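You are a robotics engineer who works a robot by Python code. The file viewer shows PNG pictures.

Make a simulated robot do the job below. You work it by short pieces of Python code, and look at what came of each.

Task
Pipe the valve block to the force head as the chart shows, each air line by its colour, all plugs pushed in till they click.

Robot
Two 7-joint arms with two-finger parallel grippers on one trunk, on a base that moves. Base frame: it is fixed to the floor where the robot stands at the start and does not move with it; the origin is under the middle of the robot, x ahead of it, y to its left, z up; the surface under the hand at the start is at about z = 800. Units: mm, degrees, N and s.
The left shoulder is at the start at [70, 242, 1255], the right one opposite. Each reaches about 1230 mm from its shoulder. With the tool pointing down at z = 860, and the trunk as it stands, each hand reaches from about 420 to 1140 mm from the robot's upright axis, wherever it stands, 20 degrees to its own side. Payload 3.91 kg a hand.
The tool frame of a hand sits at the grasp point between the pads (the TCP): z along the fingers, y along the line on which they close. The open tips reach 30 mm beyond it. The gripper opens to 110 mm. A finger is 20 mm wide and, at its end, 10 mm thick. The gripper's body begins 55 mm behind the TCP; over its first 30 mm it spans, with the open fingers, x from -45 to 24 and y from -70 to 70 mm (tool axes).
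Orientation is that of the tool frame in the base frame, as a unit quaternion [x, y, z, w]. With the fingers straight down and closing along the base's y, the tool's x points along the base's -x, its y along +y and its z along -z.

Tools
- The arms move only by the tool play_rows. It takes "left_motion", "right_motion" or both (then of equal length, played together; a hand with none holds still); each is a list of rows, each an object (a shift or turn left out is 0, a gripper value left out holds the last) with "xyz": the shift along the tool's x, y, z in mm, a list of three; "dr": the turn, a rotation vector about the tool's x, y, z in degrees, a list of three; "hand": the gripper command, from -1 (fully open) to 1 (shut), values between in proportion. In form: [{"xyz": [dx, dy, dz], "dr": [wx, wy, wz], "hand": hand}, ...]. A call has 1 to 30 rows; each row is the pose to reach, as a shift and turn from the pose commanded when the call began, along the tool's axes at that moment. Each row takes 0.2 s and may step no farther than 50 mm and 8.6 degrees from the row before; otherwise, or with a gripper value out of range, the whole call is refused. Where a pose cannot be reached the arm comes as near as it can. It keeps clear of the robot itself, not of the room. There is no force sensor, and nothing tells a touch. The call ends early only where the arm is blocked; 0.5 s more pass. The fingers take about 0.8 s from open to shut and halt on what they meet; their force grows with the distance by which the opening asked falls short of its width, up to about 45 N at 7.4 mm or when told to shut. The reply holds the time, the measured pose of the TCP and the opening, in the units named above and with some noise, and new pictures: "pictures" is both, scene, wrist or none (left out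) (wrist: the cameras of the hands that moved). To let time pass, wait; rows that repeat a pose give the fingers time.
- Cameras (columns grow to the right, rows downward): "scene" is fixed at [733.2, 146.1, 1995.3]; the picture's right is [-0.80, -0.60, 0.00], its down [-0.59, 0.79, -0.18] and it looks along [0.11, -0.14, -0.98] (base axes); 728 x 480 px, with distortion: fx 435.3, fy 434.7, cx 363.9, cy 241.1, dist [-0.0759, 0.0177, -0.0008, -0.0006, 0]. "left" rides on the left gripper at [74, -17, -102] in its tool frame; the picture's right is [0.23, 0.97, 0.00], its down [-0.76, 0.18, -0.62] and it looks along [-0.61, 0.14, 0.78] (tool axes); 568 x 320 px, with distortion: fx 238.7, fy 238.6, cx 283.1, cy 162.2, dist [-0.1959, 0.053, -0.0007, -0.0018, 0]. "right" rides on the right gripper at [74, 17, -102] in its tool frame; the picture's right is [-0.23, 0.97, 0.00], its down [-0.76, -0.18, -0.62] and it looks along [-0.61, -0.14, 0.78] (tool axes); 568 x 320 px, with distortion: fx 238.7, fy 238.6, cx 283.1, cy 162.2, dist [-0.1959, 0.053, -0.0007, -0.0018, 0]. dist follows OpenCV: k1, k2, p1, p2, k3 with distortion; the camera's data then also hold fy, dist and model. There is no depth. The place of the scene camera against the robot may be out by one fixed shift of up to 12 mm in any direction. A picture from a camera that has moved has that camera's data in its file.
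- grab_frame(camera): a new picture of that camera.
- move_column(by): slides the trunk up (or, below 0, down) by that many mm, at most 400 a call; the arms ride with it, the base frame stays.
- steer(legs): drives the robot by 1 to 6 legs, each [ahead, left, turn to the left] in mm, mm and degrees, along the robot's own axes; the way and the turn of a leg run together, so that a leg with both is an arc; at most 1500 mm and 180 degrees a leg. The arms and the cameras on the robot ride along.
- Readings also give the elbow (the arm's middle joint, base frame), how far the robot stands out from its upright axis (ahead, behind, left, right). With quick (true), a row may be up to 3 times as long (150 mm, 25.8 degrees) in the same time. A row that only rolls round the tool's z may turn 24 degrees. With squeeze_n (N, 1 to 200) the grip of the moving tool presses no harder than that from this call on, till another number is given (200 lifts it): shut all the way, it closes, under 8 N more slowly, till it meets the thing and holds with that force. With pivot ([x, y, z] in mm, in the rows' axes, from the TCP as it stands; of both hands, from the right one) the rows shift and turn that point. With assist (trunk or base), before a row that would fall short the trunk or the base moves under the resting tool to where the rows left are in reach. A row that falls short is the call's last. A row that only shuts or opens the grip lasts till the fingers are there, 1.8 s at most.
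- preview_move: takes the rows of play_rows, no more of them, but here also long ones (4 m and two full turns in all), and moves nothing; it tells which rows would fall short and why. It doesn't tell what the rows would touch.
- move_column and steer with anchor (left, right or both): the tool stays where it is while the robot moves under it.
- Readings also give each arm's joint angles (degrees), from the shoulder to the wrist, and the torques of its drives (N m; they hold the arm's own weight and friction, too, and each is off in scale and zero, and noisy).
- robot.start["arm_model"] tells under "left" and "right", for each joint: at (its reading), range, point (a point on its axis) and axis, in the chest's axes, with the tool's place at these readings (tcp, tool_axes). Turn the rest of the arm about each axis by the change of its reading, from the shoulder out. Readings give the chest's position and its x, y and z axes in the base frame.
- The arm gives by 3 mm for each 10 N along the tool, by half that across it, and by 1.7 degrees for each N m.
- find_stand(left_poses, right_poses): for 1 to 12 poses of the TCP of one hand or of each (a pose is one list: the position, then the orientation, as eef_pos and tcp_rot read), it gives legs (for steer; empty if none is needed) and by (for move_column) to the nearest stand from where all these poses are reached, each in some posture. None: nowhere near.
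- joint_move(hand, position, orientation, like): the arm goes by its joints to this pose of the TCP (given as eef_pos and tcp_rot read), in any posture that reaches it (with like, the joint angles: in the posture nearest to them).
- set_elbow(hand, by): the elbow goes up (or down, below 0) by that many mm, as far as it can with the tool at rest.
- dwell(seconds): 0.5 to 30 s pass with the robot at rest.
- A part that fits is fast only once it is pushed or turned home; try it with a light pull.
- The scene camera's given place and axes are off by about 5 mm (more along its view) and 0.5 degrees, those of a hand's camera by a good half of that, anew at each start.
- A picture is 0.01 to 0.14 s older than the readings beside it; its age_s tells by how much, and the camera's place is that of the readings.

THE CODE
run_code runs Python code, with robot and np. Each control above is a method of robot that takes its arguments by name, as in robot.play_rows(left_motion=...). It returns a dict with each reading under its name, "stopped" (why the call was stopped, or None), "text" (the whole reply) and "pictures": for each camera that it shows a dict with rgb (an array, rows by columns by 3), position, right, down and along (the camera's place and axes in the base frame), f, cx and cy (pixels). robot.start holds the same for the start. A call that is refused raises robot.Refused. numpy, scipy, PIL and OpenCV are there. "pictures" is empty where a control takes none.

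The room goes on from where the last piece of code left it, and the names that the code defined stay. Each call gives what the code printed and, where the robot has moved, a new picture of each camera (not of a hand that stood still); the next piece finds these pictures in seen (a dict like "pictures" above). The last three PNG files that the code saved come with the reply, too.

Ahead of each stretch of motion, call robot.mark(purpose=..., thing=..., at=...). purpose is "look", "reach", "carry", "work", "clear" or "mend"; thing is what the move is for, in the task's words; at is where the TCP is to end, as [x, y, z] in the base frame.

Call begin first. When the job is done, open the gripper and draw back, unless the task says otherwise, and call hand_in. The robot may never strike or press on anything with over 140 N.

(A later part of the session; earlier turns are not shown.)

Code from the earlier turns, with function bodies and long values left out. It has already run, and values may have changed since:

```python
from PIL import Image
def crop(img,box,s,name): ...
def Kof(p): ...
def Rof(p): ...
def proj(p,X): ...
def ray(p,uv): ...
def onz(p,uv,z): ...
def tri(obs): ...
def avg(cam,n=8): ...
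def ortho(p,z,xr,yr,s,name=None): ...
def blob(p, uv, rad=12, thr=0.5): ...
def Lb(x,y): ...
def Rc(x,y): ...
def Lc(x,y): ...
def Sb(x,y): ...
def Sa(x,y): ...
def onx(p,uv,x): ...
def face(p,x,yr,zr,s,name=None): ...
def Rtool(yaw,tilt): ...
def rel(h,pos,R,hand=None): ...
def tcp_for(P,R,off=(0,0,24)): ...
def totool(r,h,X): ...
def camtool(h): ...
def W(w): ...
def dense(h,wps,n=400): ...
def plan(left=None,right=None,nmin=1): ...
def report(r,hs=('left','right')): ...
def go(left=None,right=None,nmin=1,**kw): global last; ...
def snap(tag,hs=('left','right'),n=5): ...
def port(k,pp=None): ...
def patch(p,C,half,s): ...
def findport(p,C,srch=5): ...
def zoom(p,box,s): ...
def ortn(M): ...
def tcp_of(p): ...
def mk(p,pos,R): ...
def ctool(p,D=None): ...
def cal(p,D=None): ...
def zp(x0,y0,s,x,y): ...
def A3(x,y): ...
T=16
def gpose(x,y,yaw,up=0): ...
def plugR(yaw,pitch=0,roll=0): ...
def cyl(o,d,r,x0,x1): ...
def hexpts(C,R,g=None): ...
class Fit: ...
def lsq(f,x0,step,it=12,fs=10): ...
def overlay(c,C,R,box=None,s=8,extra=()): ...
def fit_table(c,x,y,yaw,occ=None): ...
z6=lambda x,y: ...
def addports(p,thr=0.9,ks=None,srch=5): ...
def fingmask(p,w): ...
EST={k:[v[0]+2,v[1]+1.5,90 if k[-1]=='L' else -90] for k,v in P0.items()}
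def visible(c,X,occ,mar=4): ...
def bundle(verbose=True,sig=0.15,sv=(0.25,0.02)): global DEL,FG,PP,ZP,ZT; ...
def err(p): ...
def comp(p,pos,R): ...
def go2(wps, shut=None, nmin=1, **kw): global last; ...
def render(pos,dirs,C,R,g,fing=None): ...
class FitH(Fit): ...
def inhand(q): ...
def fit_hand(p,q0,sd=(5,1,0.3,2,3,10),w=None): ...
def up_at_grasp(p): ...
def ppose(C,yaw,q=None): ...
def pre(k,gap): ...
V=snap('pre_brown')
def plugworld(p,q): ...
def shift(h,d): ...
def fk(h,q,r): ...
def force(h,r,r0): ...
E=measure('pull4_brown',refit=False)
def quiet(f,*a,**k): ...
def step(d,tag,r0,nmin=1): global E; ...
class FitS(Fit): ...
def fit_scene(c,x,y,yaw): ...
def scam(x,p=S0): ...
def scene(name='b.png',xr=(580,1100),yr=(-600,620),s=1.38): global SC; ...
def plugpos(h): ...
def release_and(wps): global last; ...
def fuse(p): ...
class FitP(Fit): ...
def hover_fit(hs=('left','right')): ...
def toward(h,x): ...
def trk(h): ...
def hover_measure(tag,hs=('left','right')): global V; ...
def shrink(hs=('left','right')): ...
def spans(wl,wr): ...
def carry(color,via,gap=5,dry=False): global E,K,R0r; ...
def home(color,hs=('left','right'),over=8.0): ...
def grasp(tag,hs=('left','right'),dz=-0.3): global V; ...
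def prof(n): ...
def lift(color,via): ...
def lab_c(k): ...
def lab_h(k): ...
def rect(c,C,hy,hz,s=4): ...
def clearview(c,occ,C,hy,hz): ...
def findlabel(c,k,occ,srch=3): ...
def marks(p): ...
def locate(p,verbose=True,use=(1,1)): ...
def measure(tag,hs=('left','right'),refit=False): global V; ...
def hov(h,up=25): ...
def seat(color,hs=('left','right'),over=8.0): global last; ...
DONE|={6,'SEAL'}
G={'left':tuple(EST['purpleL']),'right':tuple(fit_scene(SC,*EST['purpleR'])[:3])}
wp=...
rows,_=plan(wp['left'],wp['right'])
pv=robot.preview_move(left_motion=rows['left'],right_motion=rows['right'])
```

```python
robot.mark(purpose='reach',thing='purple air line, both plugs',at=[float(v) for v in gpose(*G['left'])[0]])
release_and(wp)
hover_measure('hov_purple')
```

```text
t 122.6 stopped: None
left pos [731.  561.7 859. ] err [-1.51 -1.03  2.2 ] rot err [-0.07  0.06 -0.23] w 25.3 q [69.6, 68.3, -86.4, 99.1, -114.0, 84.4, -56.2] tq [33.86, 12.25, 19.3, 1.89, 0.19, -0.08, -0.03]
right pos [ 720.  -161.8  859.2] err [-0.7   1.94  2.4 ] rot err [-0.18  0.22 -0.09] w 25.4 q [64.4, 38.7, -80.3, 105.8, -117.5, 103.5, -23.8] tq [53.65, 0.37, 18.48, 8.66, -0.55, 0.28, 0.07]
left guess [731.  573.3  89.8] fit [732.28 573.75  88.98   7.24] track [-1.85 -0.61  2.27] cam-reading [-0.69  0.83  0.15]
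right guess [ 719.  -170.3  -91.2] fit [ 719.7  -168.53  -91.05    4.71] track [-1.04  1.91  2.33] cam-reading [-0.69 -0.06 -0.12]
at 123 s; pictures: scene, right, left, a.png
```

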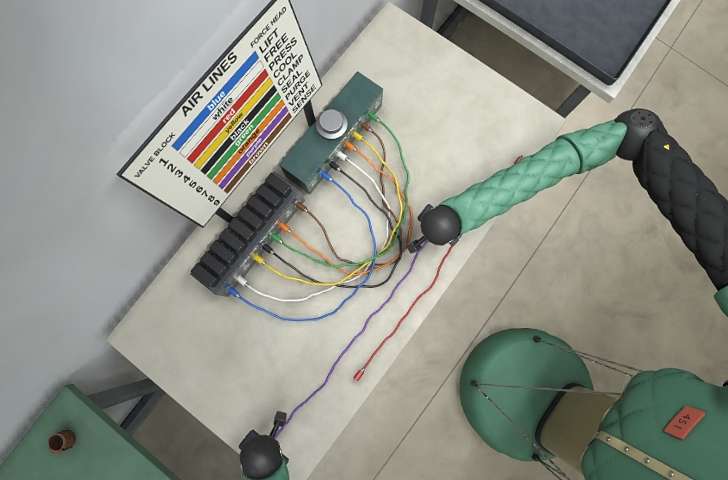

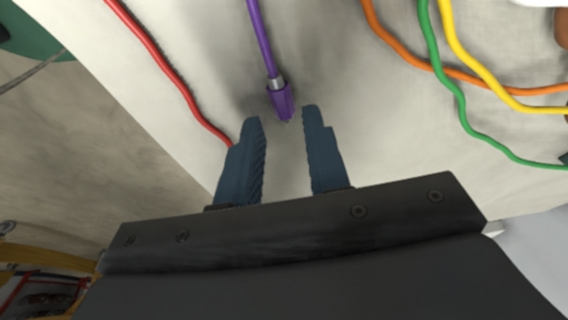

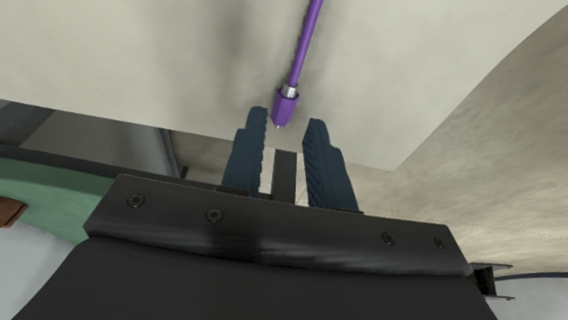

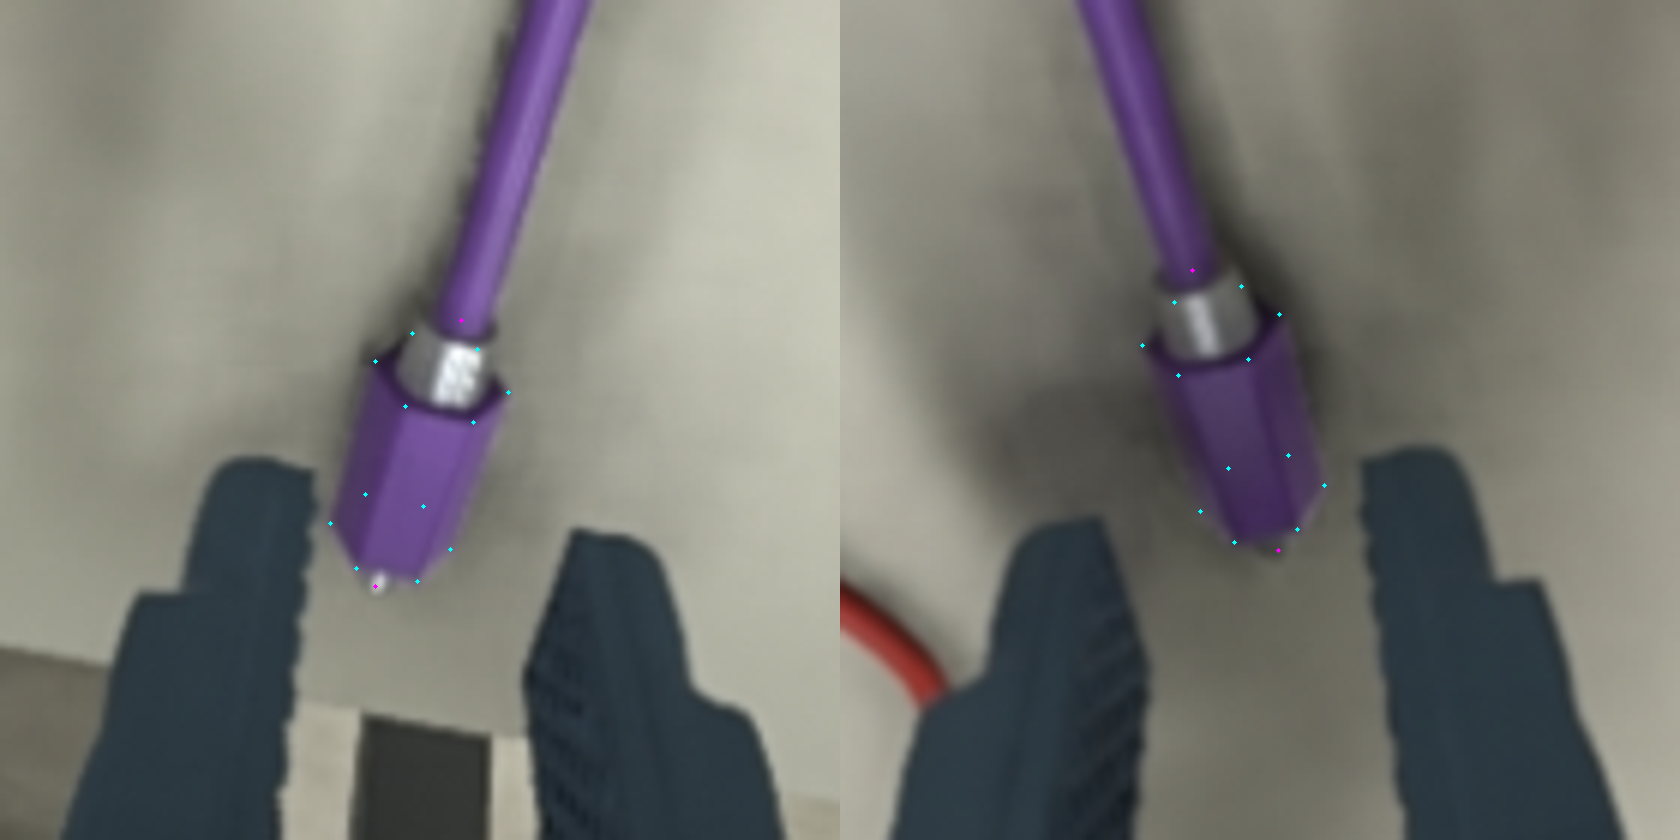

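```python
G['left']=(G['left'][0],G['left'][1]-1.2,G['left'][2]); G['right']=(G['right'][0],G['right'][1]+0.8,G['right'][2])
grasp('grip_purple',dz=-0.2)
via={'left':[([735,563,865],88),([770,505,940],80),([860,340,965],60),([945,160,935],24),([998,65,878],0),([1020,55.5,853],0)],
     'right':[([722,-167,860],-88),([755,-200,930],-80),([855,-295,962],-60),([945,-335,930],-24),([998,-340,877],0),([1020,-340,853],0)]}
carry('purple',via,dry=True)
```

```text
t 123.9 stopped: None
left pos [731. 564. 833.] err [-2.98 -0.59  2.17] rot err [-0.31  0.22 -0.17] w 14.6 q [67.9, 67.5, -86.9, 97.5, -115.0, 82.2, -56.6] tq [35.75, 14.2, 18.15, 2.65, 0.09, -0.02, -0.06]
right pos [ 719.2 -160.4  831.4] err [-1.7   0.68  0.63] rot err [-0.14  0.03 -0.07] w 14.2 q [63.1, 38.3, -81.3, 104.7, -119.2, 101.6, -23.8] tq [54.46, -0.09, 18.37, 8.4, -0.48, 0.23, 0.05]
left miss [-0.81  0.38 -0.37] q [ 2.42  0.07  0.23  0.3   0.99 -0.21] 5.0
right miss [-1.14 -1.86 -1.28] q [-0.88 -0.09  0.67  0.56  0.59 -0.93] 4.4
span 743 [738. 728. 720. 712. 702. 692. 681. 660. 633. 602. 570. 535. 503. 471. 438. 412. 397. 395. 395.]
[[ 734.  571.  832.  721. -167.  830.]
 [ 736.  560.  873.  723. -168.  868.]
 [ 748.  540.  910.  735. -180.  904.]
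 [ 766.  512.  937.  755. -200.  930.]
 [ 787.  475.  949.  782. -228.  945.]
 [ 808.  438.  957.  808. -254.  954.]
 [ 829.  400.  962.  837. -281.  960.]
 [ 850.  360.  965.  863. -300.  962.]
 [ 869.  322.  965.  883. -311.  959.]
 [ 888.  281.  961.  900. -320.  953.]
 [ 906.  242.  955.  917. -327.  945.]
 [ 924.  203.  946.  933. -332.  937.]
 [ 941.  167.  937.  949. -336.  928.]
 [ 958.  133.  925.  963. -338.  916.]
 [ 973.   98.  908.  977. -340.  900.]
 [ 991.   72.  886.  994. -340.  881.]
 [1011.   57.  862. 1015. -340.  858.]
 [1027.   55.  847. 1031. -340.  846.]
 [1032.   55.  844. 1035. -340.  843.]]
at 124 s; pictures: scene, right, left, a.png
```

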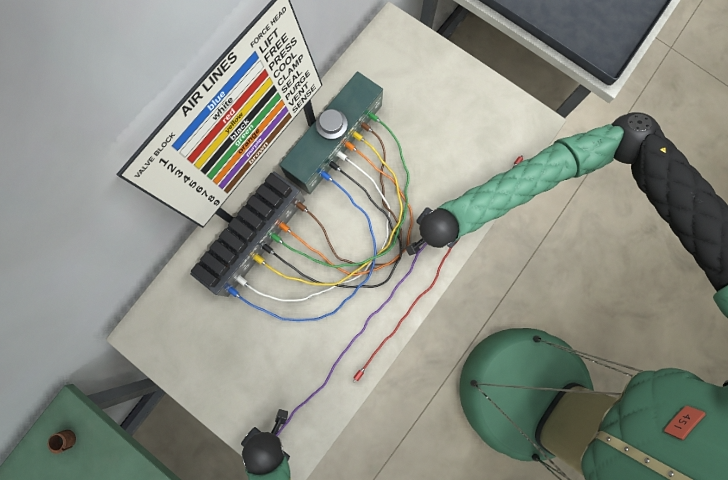

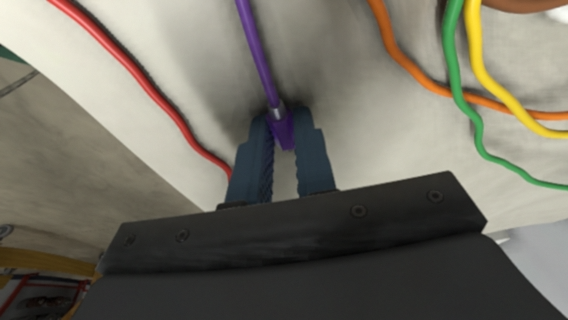

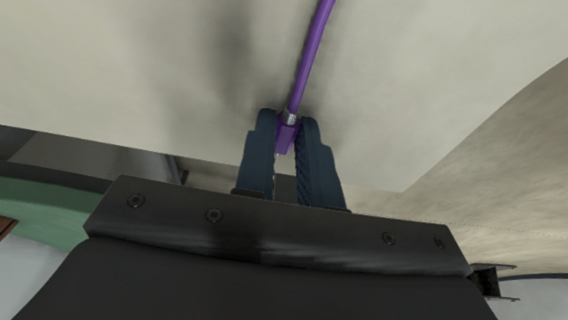

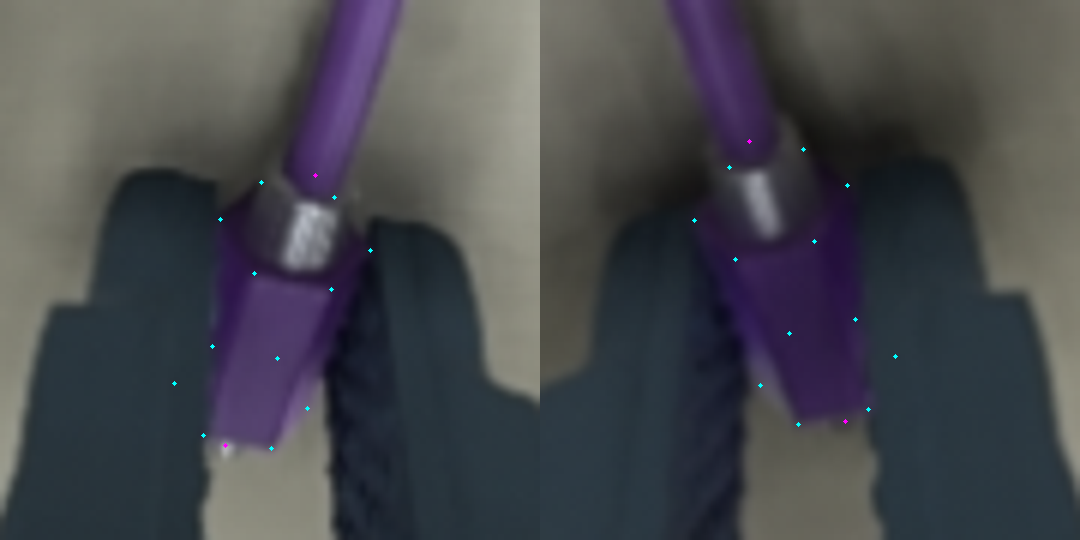

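```python
TRK={'left':np.array([-1.0,1.2,1.3]),'right':np.array([-1.2,2.0,1.6])}
carry('purple',via)
print({h:(list(V[h]['ports']),list(V[h]['labels'])) for h in V})
scene()
```

```text
span 743 [738. 728. 720. 712. 702. 692. 681. 660. 633. 602. 570. 535. 503. 472. 438. 412. 398. 396. 396.]
t 128.7 stopped: None
left pos [1019.3   55.7  870.1] err [-3.63  0.45  0.74] rot err [-0.16 -0.21  0.32] w 14.5 q [77.1, 19.0, -88.7, 63.6, -112.2, 70.3, -131.5] tq [58.59, 0.82, 16.73, 2.81, -0.1, -0.27, -0.01]
right pos [1024.4 -338.6  870.1] err [-2.02  2.2   1.48] rot err [-0.11  0.02 -0.02] w 14.1 q [76.4, 37.4, -87.3, 65.9, -106.6, 66.4, -148.5] tq [66.66, 0.43, 16.91, 4.08, -0.49, 0.12, 0.01]
  locate left 1 3 [ 0.27 -1.01 -0.23 -0.09  0.   -0.14] rms 0.11
left tip-port [-6.18 -1.03  0.01] axis [0.45 1.09] track [-2.22  0.05  0.87] q [ 2.42  0.07  0.23  0.3   0.99 -0.21]
  locate right 0 3 [ 0.23 -1.37 -1.33 -0.    0.01 -0.05] rms 0.07
right tip-port [-6.84 -0.15  0.66] axis [0.56 0.48] track [-2.99  1.73  2.08] q [-0.88 -0.09  0.67  0.56  0.59 -0.93]
left refit [ 2.64  0.27  0.28 -0.69  0.92  2.5 ] 2.9
right refit [-0.47 -0.1   0.69 -1.47  0.06 -1.56] 3.1
{'left': (['PRESS'], [3, 'PRESS', 'LIFT']), 'right': ([], ['PURGE', 'COOL', 'SENSE'])}
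at 129 s; pictures: scene, right, left, a.png, b.png
```

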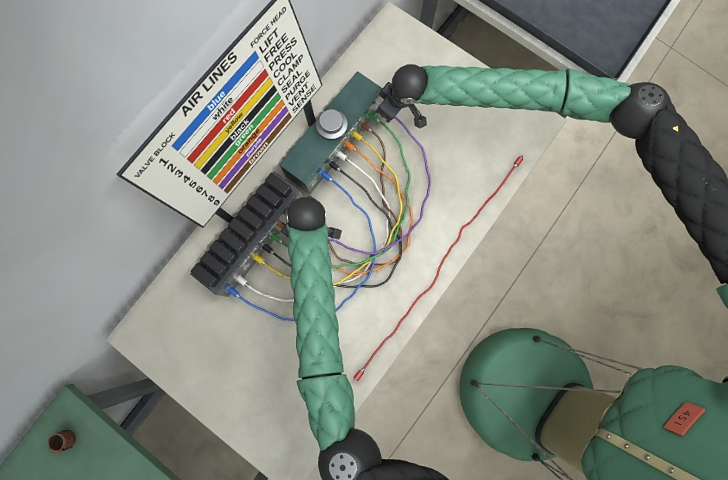

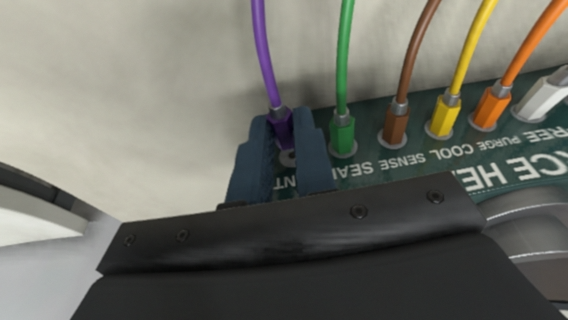

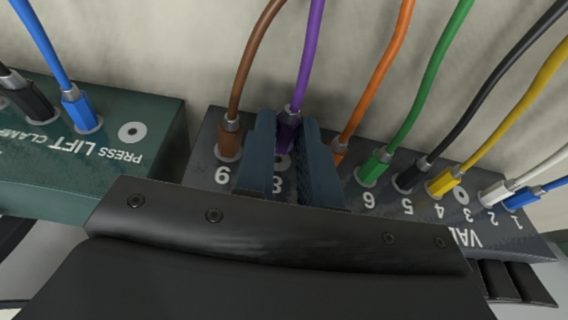

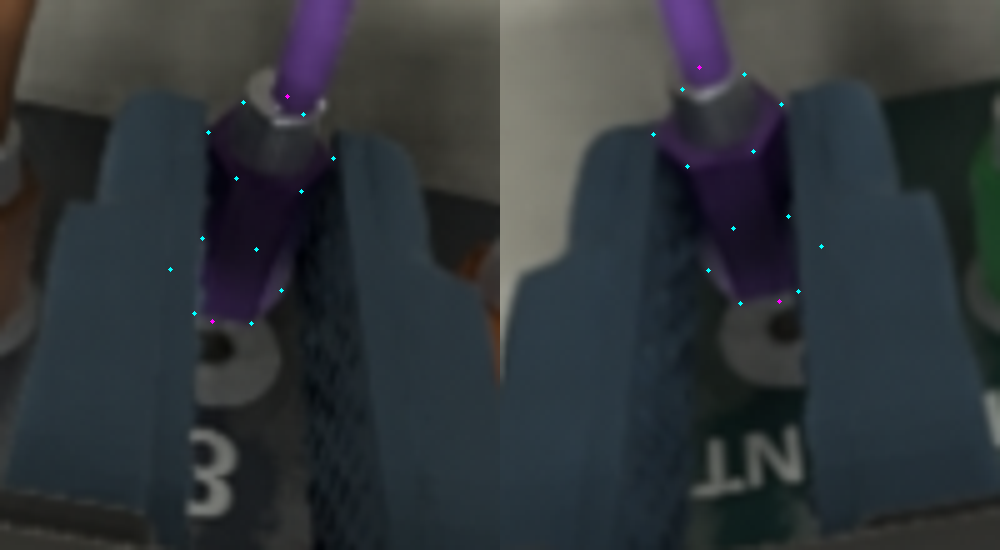

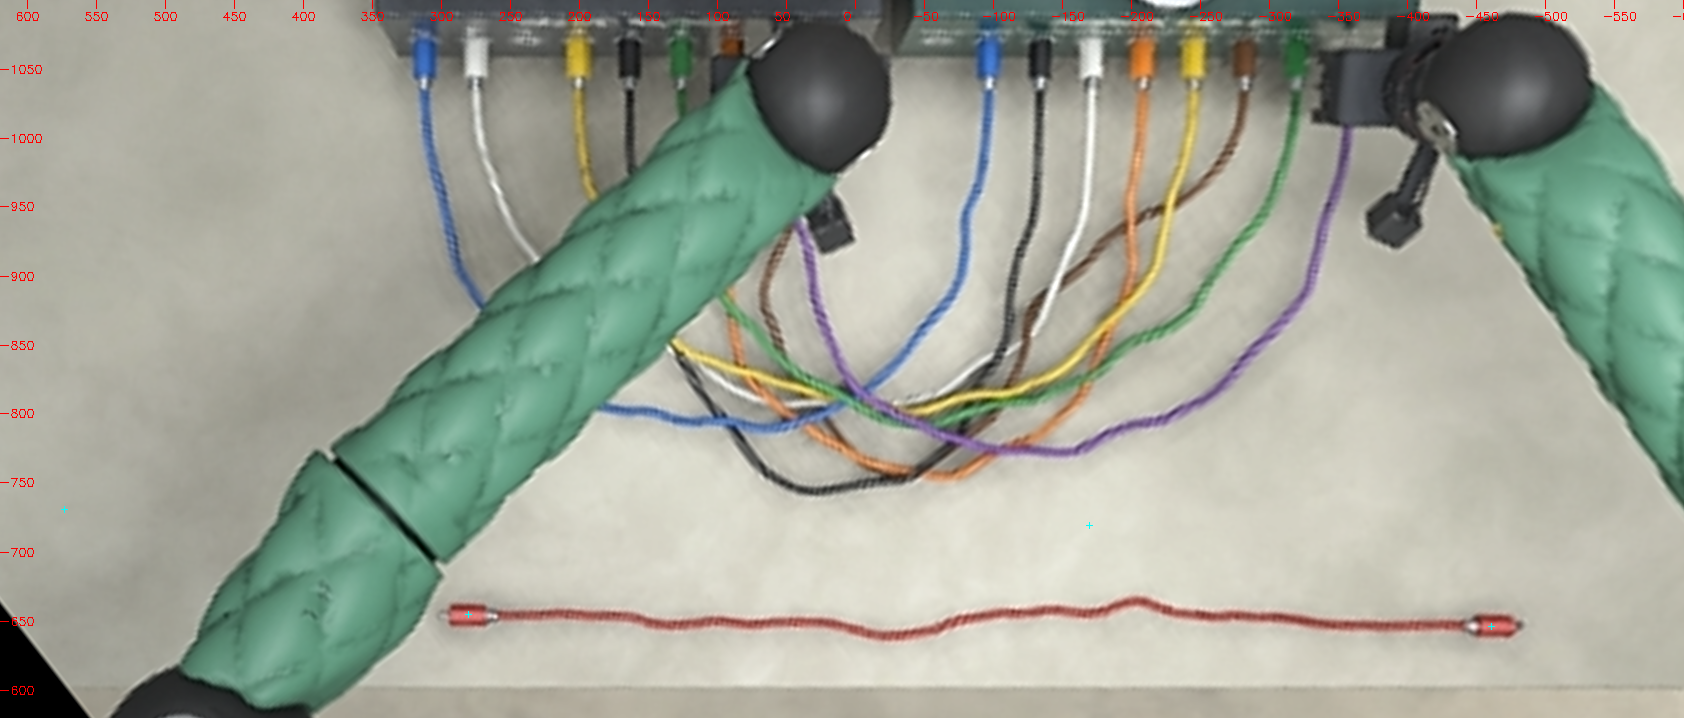

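```python
AIM={'left':np.array([-0.1,-0.2]),'right':np.array([0.2,0.1])}
seat('purple'); print({h:round(E[h][0]+1.25*E[h][2],2) for h in E},{h:(list(V[h]['ports']),list(V[h]['labels'])) for h in V})
```

```text
None {'left': array([ 4.65,  0.31, -0.69]), 'right': array([4.23, 0.25, 0.4 ])} [array([ 6.4, -1.9,  2. ]), array([ 8.3,  0.5, -0.1])]
131.0 stop None | left E [ 9.99  0.38 -0.74] trk -7.3 F [20.6 -0.6  1.6] | right E [9.19 0.41 0.08] trk -8.2 F [16.9 -1.9  3.1] chest 10.6
131.7 stop None | left E [10.08  0.44 -0.61] trk 1.0 F [-3.8  4.7 -0.7] | right E [9.34 0.48 0.28] trk 0.9 F [-0.8  0.9 -5. ] chest 15.7
creep {'left': array([-0.09, -0.06, -0.13]), 'right': array([-0.15, -0.07, -0.2 ])}
{'left': np.float64(9.32), 'right': np.float64(9.69)} {'left': (['PRESS'], [1, 2, 3, 4, 5, 6, 'PRESS', 'LIFT']), 'right': ([], ['PURGE', 'COOL', 'SENSE'])}
at 132 s; pictures: scene, right, left, a.png
```

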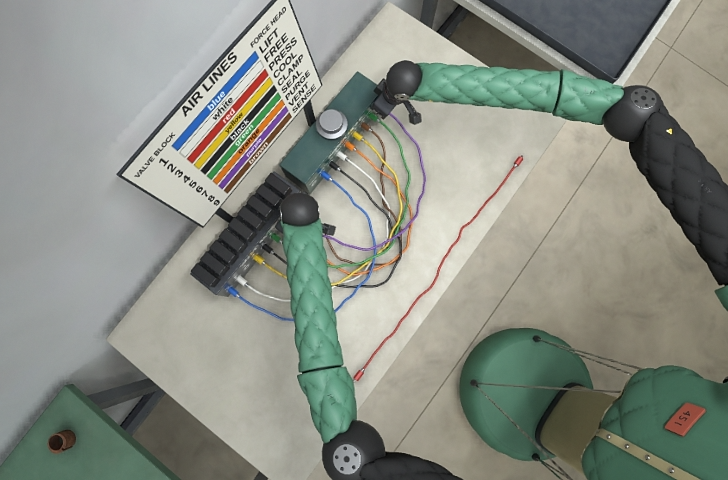

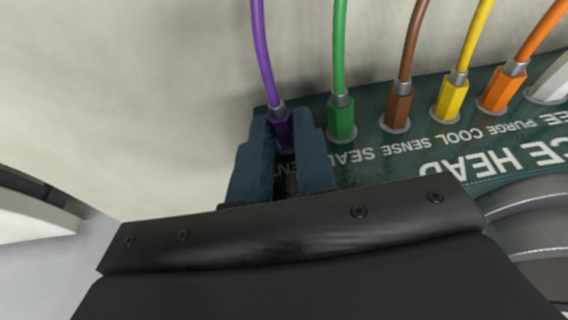

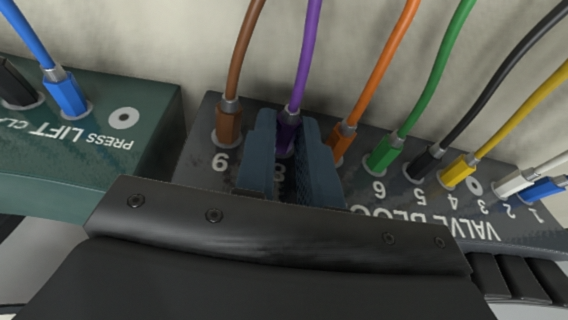

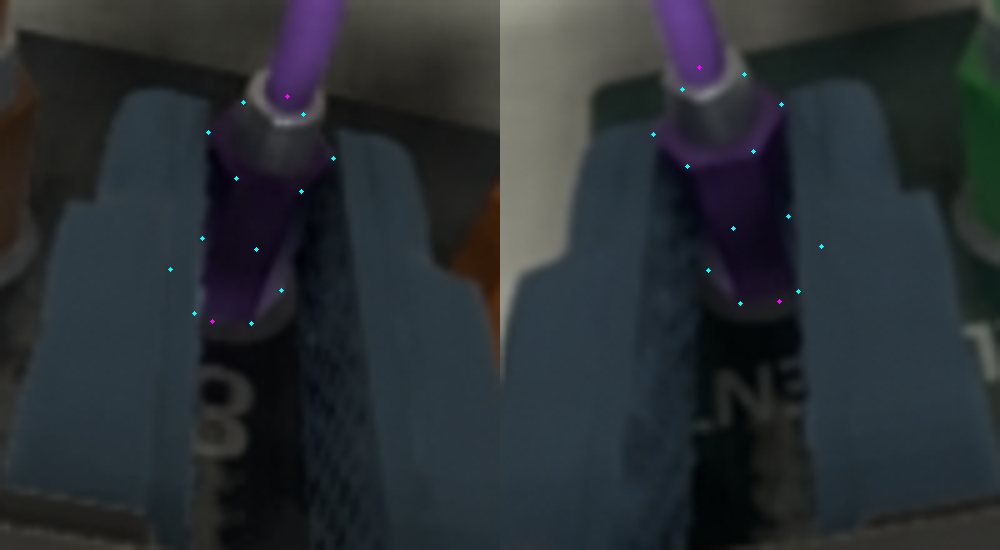

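```python
DONE|={8,'VENT'}; del EST['purpleL'],EST['purpleR']
G={'left':tuple(EST['redL']),'right':tuple(EST['redR'])}; print(G)
wp={'left':[ppose([910,135,905],27),ppose([680,268,866],82),hov('left')],
    'right':[ppose([910,-378,900],-27),ppose([672,-453,866],-82),hov('right')]}
robot.mark(purpose='reach',thing='red air line, both plugs',at=[float(v) for v in gpose(*G['left'])[0]])
release_and(wp)
hover_measure('hov_red')
```

```text
{'left': (np.float64(654.4649916295558), np.float64(280.8446236848164), 89.89339494869414), 'right': (np.float64(646.1738111024943), np.float64(-461.13436123907456), -89.94368818742706)}
t 135.5 stopped: None
left pos [653.3 272.  859.9] err [-2.65  1.72  3.1 ] rot err [ 0.18 -0.22 -0.09] w 25.5 q [67.7, 52.8, -86.6, 116.5, -116.1, 97.5, -25.7] tq [38.43, 9.35, 18.01, 4.51, 0.18, -0.02, -0.13]
right pos [ 646.6 -452.4  858.4] err [-1.07  2.17  1.6 ] rot err [-0.1  -0.   -0.06] w 25.1 q [70.1, 68.7, -90.0, 114.8, -115.7, 88.1, -40.8] tq [38.16, 3.66, 18.16, 5.4, -0.55, 0.26, 0.06]
left guess [654.5 280.8  89.9] fit [654.81 281.64  89.39   6.4 ] track [-1.46  1.73  3.34] cam-reading [2.38 0.02 0.49]
right guess [ 646.2 -461.1  -89.9] fit [ 646.51 -459.5   -91.09    6.34] track [-0.91  2.08  2.32] cam-reading [ 0.32 -0.17  1.45]
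at 136 s; pictures: scene, right, left, a.png
```

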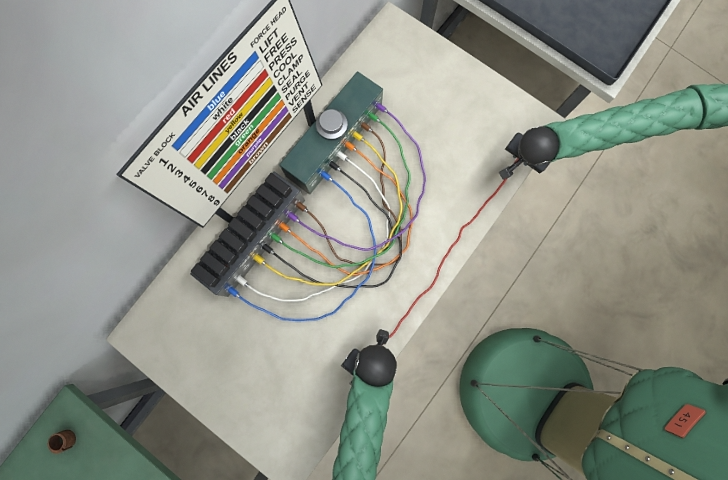

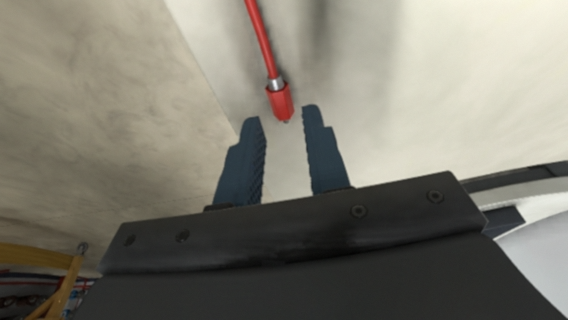

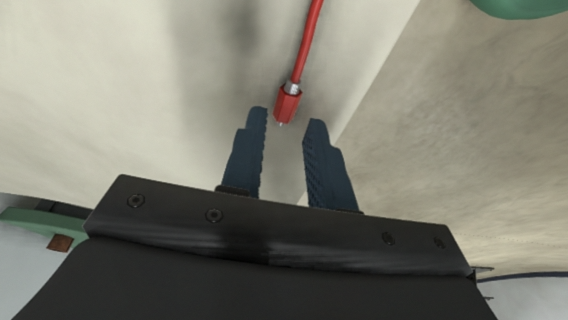

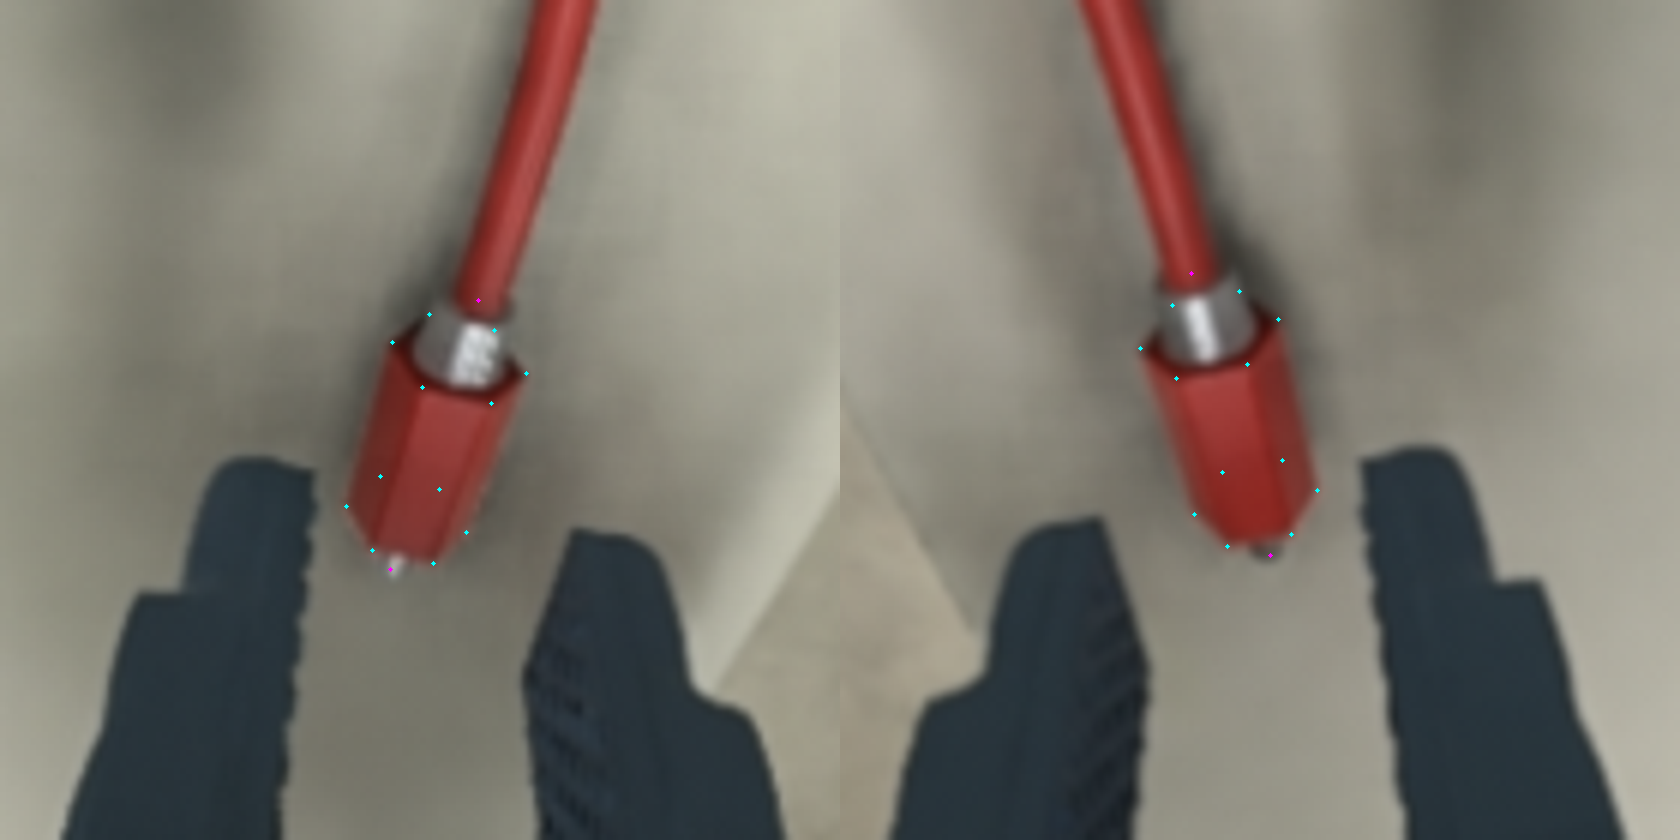

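```python
G['right']=(G['right'][0],G['right'][1]+0.8,G['right'][2])
grasp('grip_red',dz=0.4)
via={'left':[([660,280,868],88),([720,285,940],80),([850,285,958],62),([945,260,930],24),([998,239,878],0),([1020,235.5,853],0)],
     'right':[([652,-450,868],-88),([715,-420,940],-80),([850,-335,960],-62),([945,-165,935],-24),([998,-62,880],0),([1020,-52,854],0)]}
carry('red',via,dry=True)
```

```text
t 137.6 stopped: None
left pos [653.9 271.1 833.5] err [-2.28 -0.24  3.14] rot err [ 0.09  0.3  -0.14] w 14.4 q [66.1, 52.2, -87.4, 115.1, -117.4, 95.9, -26.4] tq [36.48, 8.54, 15.53, 4.45, 0.02, -0.16, 0.09]
right pos [ 646.  -452.6  833.1] err [-1.58 -0.38  1.72] rot err [0.08 0.26 0.13] w 14.3 q [68.3, 67.8, -90.5, 113.4, -116.6, 86.7, -39.4] tq [37.64, 5.88, 18.34, 5.74, -0.61, 0.09, -0.13]
left miss [-0.55 -1.82  0.74] q [ 2.03 -0.01 -0.71  0.41  0.08 -1.74] 5.2
right miss [-0.38 -2.12  0.54] q [-0.05 -0.08 -0.38 -0.41 -0.33  0.97] 5.8
span 741 [737. 729. 720. 710. 691. 671. 649. 621. 588. 551. 509. 468. 426. 385. 341. 308. 289. 288. 288.]
[[ 657.  280.  830.  648. -457.  833.]
 [ 660.  280.  869.  653. -449.  873.]
 [ 678.  282.  906.  674. -438.  910.]
 [ 707.  284.  934.  704. -425.  935.]
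 [ 745.  285.  946.  742. -406.  947.]
 [ 785.  285.  953.  779. -386.  954.]
 [ 826.  285.  957.  816. -363.  958.]
 [ 860.  285.  958.  849. -336.  960.]
 [ 881.  282.  955.  873. -306.  959.]
 [ 899.  277.  951.  892. -274.  955.]
 [ 915.  271.  945.  910. -237.  950.]
 [ 930.  265.  937.  927. -202.  943.]
 [ 946.  260.  929.  944. -167.  935.]
 [ 961.  254.  919.  960. -132.  924.]
 [ 976.  247.  903.  976.  -95.  907.]
 [ 992.  241.  884.  993.  -67.  886.]
 [1013.  236.  860. 1013.  -53.  861.]
 [1027.  235.  847. 1029.  -52.  847.]
 [1032.  235.  845. 1034.  -53.  844.]]
at 138 s; pictures: scene, right, left, a.png
```

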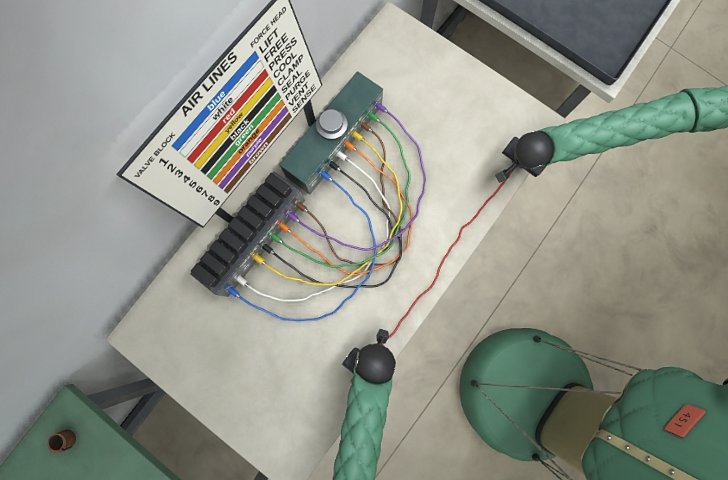

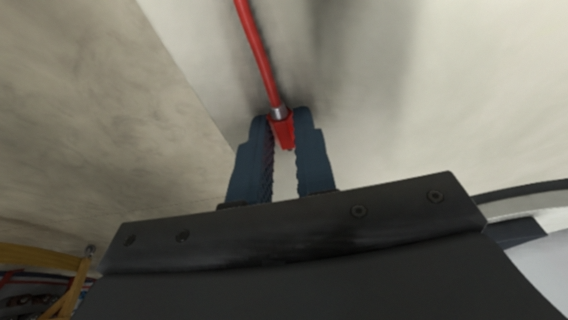

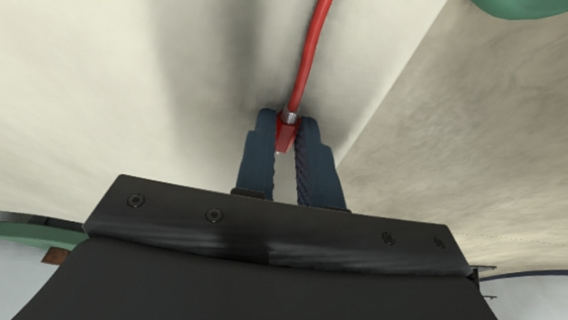

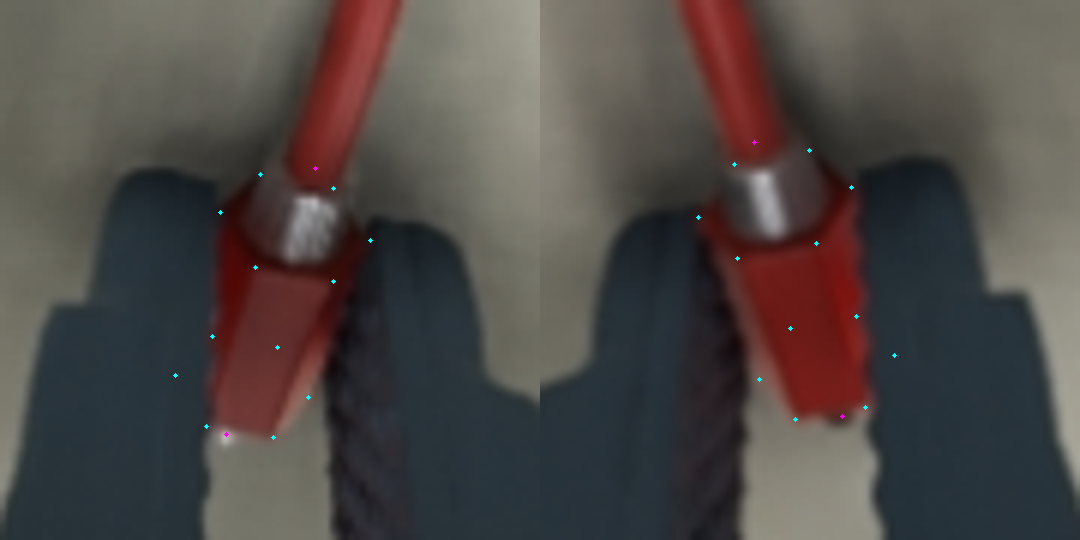

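```python
via={'left':[([660,280,868],88),([720,285,945],80),([855,290,970],62),([945,265,938],24),([998,239,878],0),([1020,235.5,853],0)],
     'right':[([652,-452,868],-88),([715,-432,945],-80),([865,-365,972],-60),([945,-170,940],-24),([998,-62,880],0),([1020,-52,854],0)]}
carry('red',via)
print({h:(list(V[h]['ports']),list(V[h]['labels'])) for h in V})
scene()
```

```text
span 741 [737. 731. 725. 719. 708. 696. 680. 657. 624. 579. 531. 485. 437. 392. 346. 308. 289. 288. 288.]
t 142.6 stopped: None
left pos [1021.6  235.5  871.7] err [-1.72  0.22  1.41] rot err [0.32 0.02 0.16] w 14.4 q [76.2, 31.8, -86.4, 67.8, -110.2, 69.0, -141.0] tq [58.07, 4.42, 17.75, 1.64, 0.16, -0.18, 0.12]
right pos [1022.   -50.2  870.2] err [-3.59  2.7   0.53] rot err [-0.02  0.02  0.11] w 14.3 q [77.9, 18.1, -89.5, 62.8, -111.4, 70.3, -131.8] tq [70.56, -4.47, 17.16, 3.08, -0.63, 0.03, 0.03]
  locate left 0 4 [-0.65  0.18 -0.76 -0.01  0.02 -0.05] rms 0.07
left tip-port [-5.33 -0.88 -0.27] axis [0.5  0.14] track [-1.36  0.02  0.97] q [ 2.03 -0.01 -0.71  0.41  0.08 -1.74]
  locate right 0 8 [ 0.14  0.07 -1.44  0.02  0.01  0.05] rms 0.06
right tip-port [-6.43  0.59  0.28] axis [-0.3  -0.31] track [-2.64  2.73  2.  ] q [-0.05 -0.08 -0.38 -0.41 -0.33  0.97]
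left refit [ 1.98 -0.02 -0.56  1.22  0.12  1.54] 3.8
right refit [ 0.06 -0.01 -0.15 -0.65  0.2  -0.48] 3.9
{'left': ([], [1, 5, 6, 7]), 'right': ([], [7, 8, 9, 'FREE', 'PURGE', 'COOL', 'SENSE', 'SEAL'])}
at 143 s; pictures: scene, right, left, a.png, b.png
```

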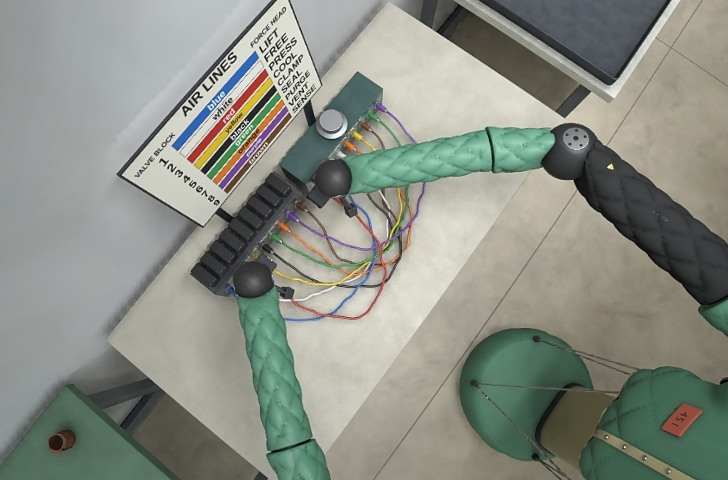

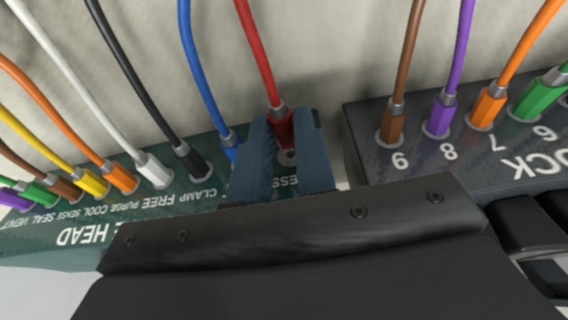

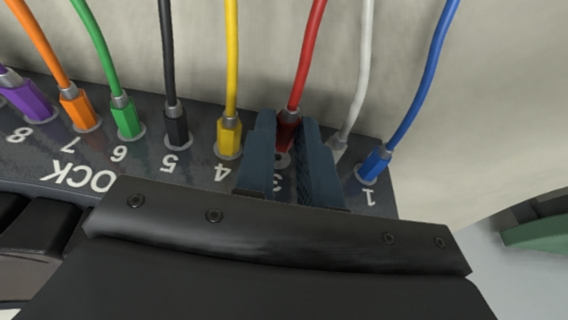

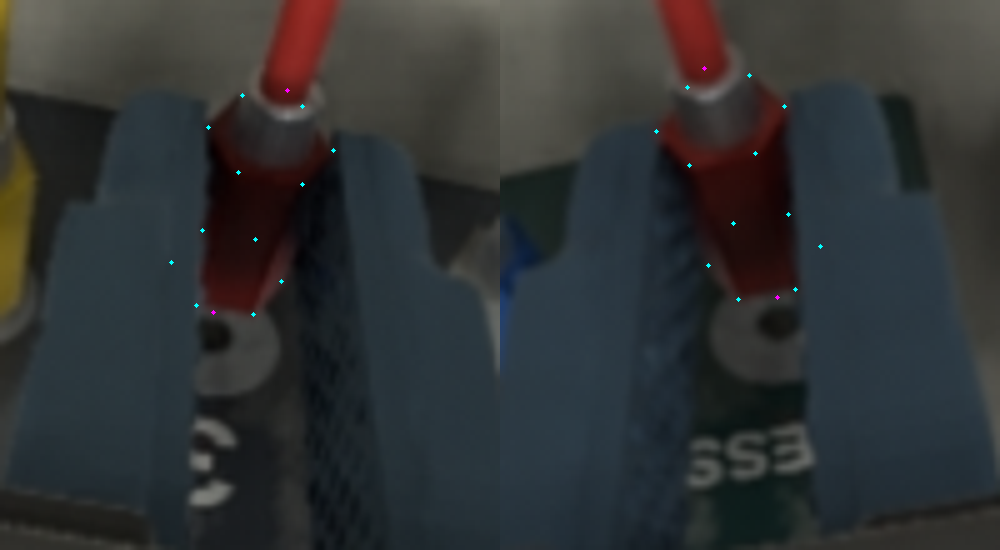

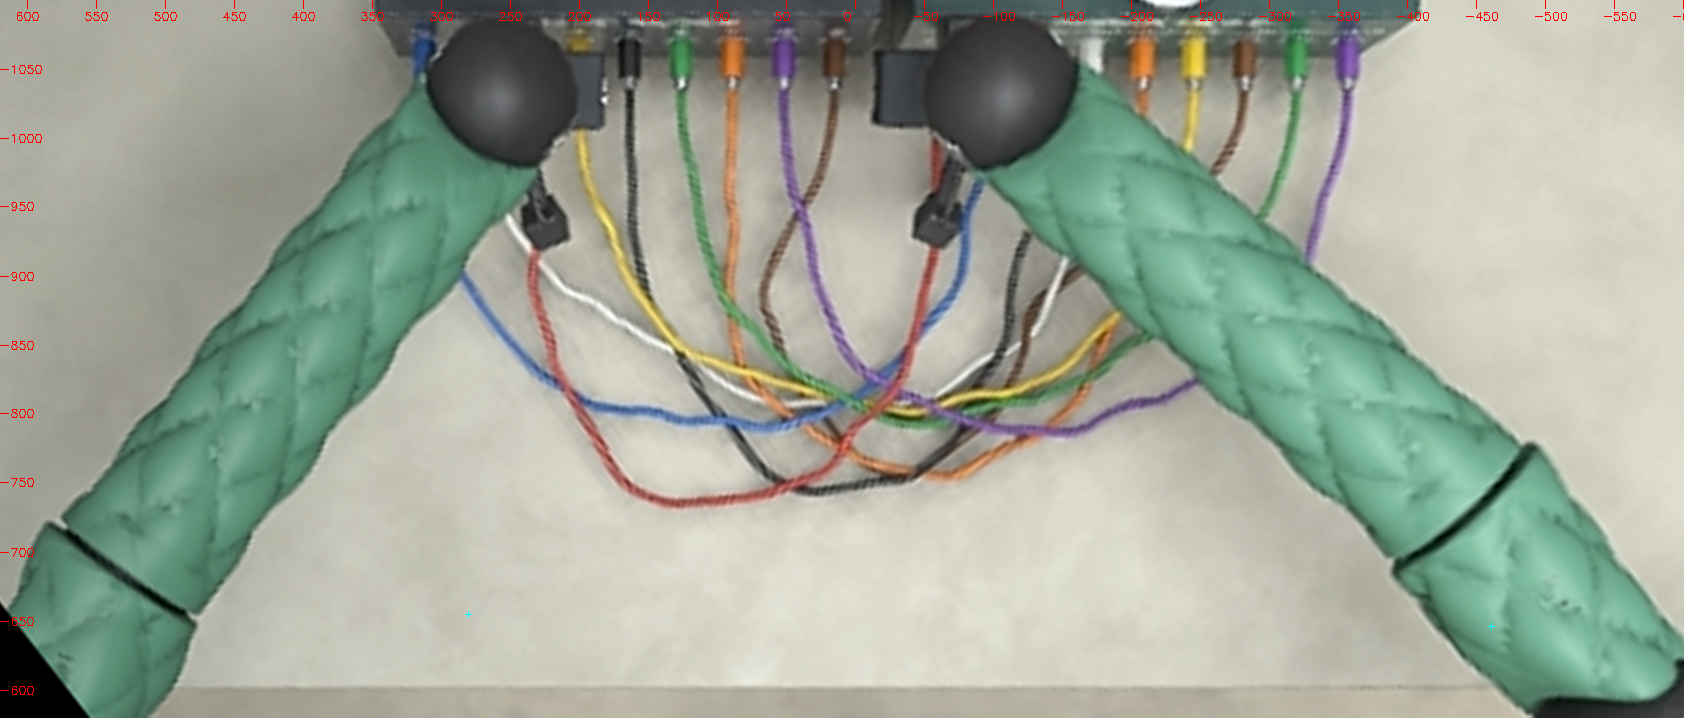

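```python
AIM={'left':np.array([-0.2,-0.4]),'right':np.array([0.2,0.0])}
seat('red'); print({h:round(E[h][0]+1.25*E[h][2],2) for h in E},{h:(list(V[h]['ports']),list(V[h]['labels'])) for h in V})
```

```text
None {'left': array([ 3.88, -0.11,  0.38]), 'right': array([ 4.82, -0.28,  0.19])} [array([11.1, -1.9, -2.8]), array([ 8.1, -0.9,  0.1])]
145.1 stop None | left E [8.84 0.06 0.23] trk -8.5 F [24.7 -1.5 -3.3] | right E [ 8.9  -0.32  0.08] trk -8.5 F [18.   0.2  1.7] chest 9.0
146.0 stop None | left E [9.09 0.17 0.19] trk 0.9 F [-3.9  1.1 -3.2] | right E [ 8.96 -0.36  0.19] trk 0.7 F [-3.3 -1.2 -3.6] chest 18.1
creep {'left': array([-0.25, -0.11,  0.03]), 'right': array([-0.06,  0.04, -0.11])}
{'left': np.float64(9.33), 'right': np.float64(9.19)} {'left': ([], [1, 5, 6, 7]), 'right': ([], [7, 8, 9, 'CLAMP', 'FREE', 'PURGE', 'COOL', 'SENSE', 'SEAL'])}
at 146 s; pictures: scene, right, left, a.png
```

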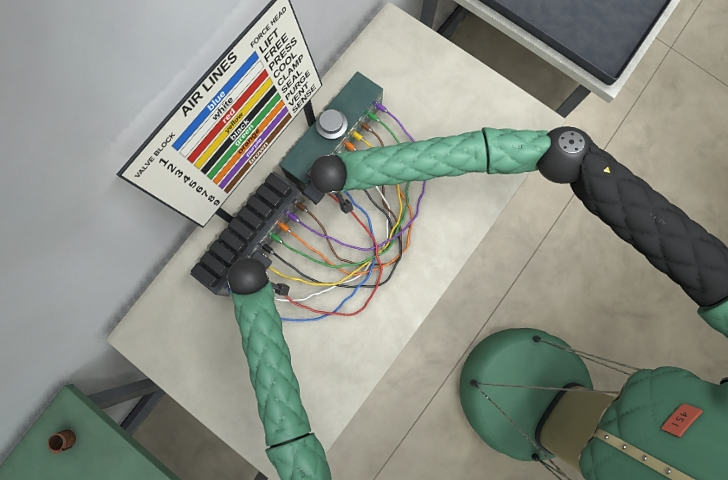

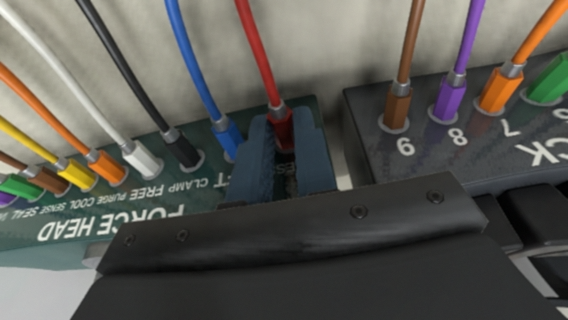

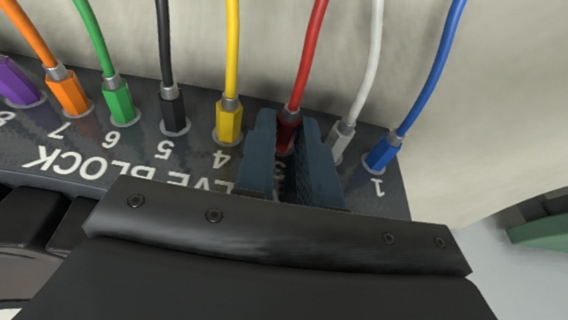

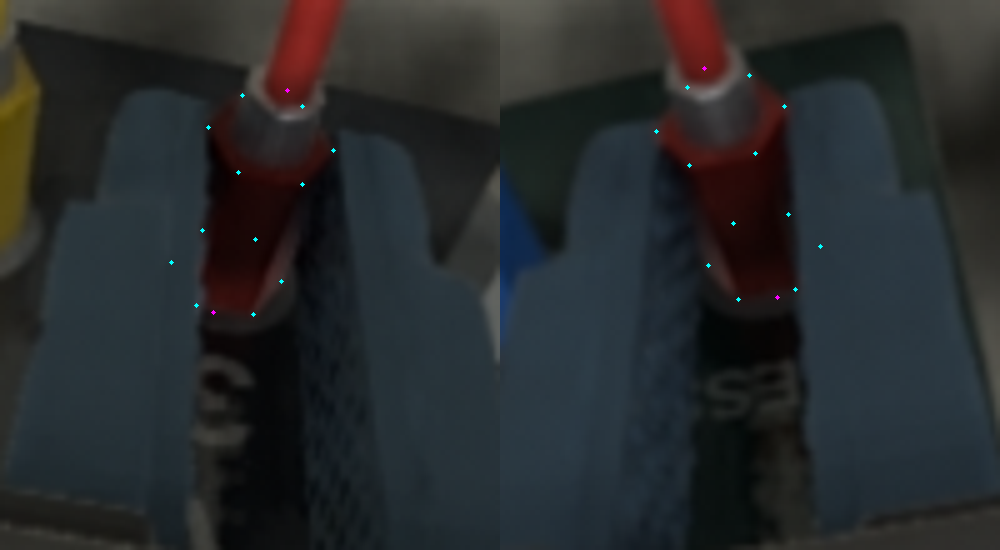

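```python
DONE|={3,'PRESS'}
robot.mark(purpose='clear',thing='let go of the red plugs and draw back',at=[985,190,1010])
release_and({'left':[([985,190,1010],Rtool(0,T),-1.0)],'right':[([985,-190,1010],Rtool(0,T),-1.0)]})
V=snap('final',n=8)
for h in V:
    marks(V[h]); print(h,list(V[h]['labels']))
Image.fromarray(np.vstack([zoom(V[h],(100,20,480,140),4)[::-1,::-1] for h in V])).save('a.png')
scene()
```

```text
t 149.0 stopped: None
left pos [ 982.2  191.3 1012.8] err [-2.8  1.3  2.8] rot err [ 0.02 -0.21 -0.11] w 107.8 q [83.4, 34.3, -84.5, 79.4, -107.6, 78.8, -134.3] tq [54.87, 1.92, 18.98, 1.84, 0.0, -0.4, 0.01]
right pos [ 981.5 -187.  1012.2] err [-3.5  3.   2.2] rot err [-0.34  0.26 -0.05] w 108.5 q [84.9, 34.0, -86.9, 79.3, -106.4, 78.2, -133.5] tq [66.78, -2.57, 19.62, 3.39, -0.74, 0.08, 0.04]
left [2, 3, 4, 5, 6, 7, 8]
right ['LIFT', 'SENSE']
at 149 s; pictures: scene, right, left, a.png, b.png
```

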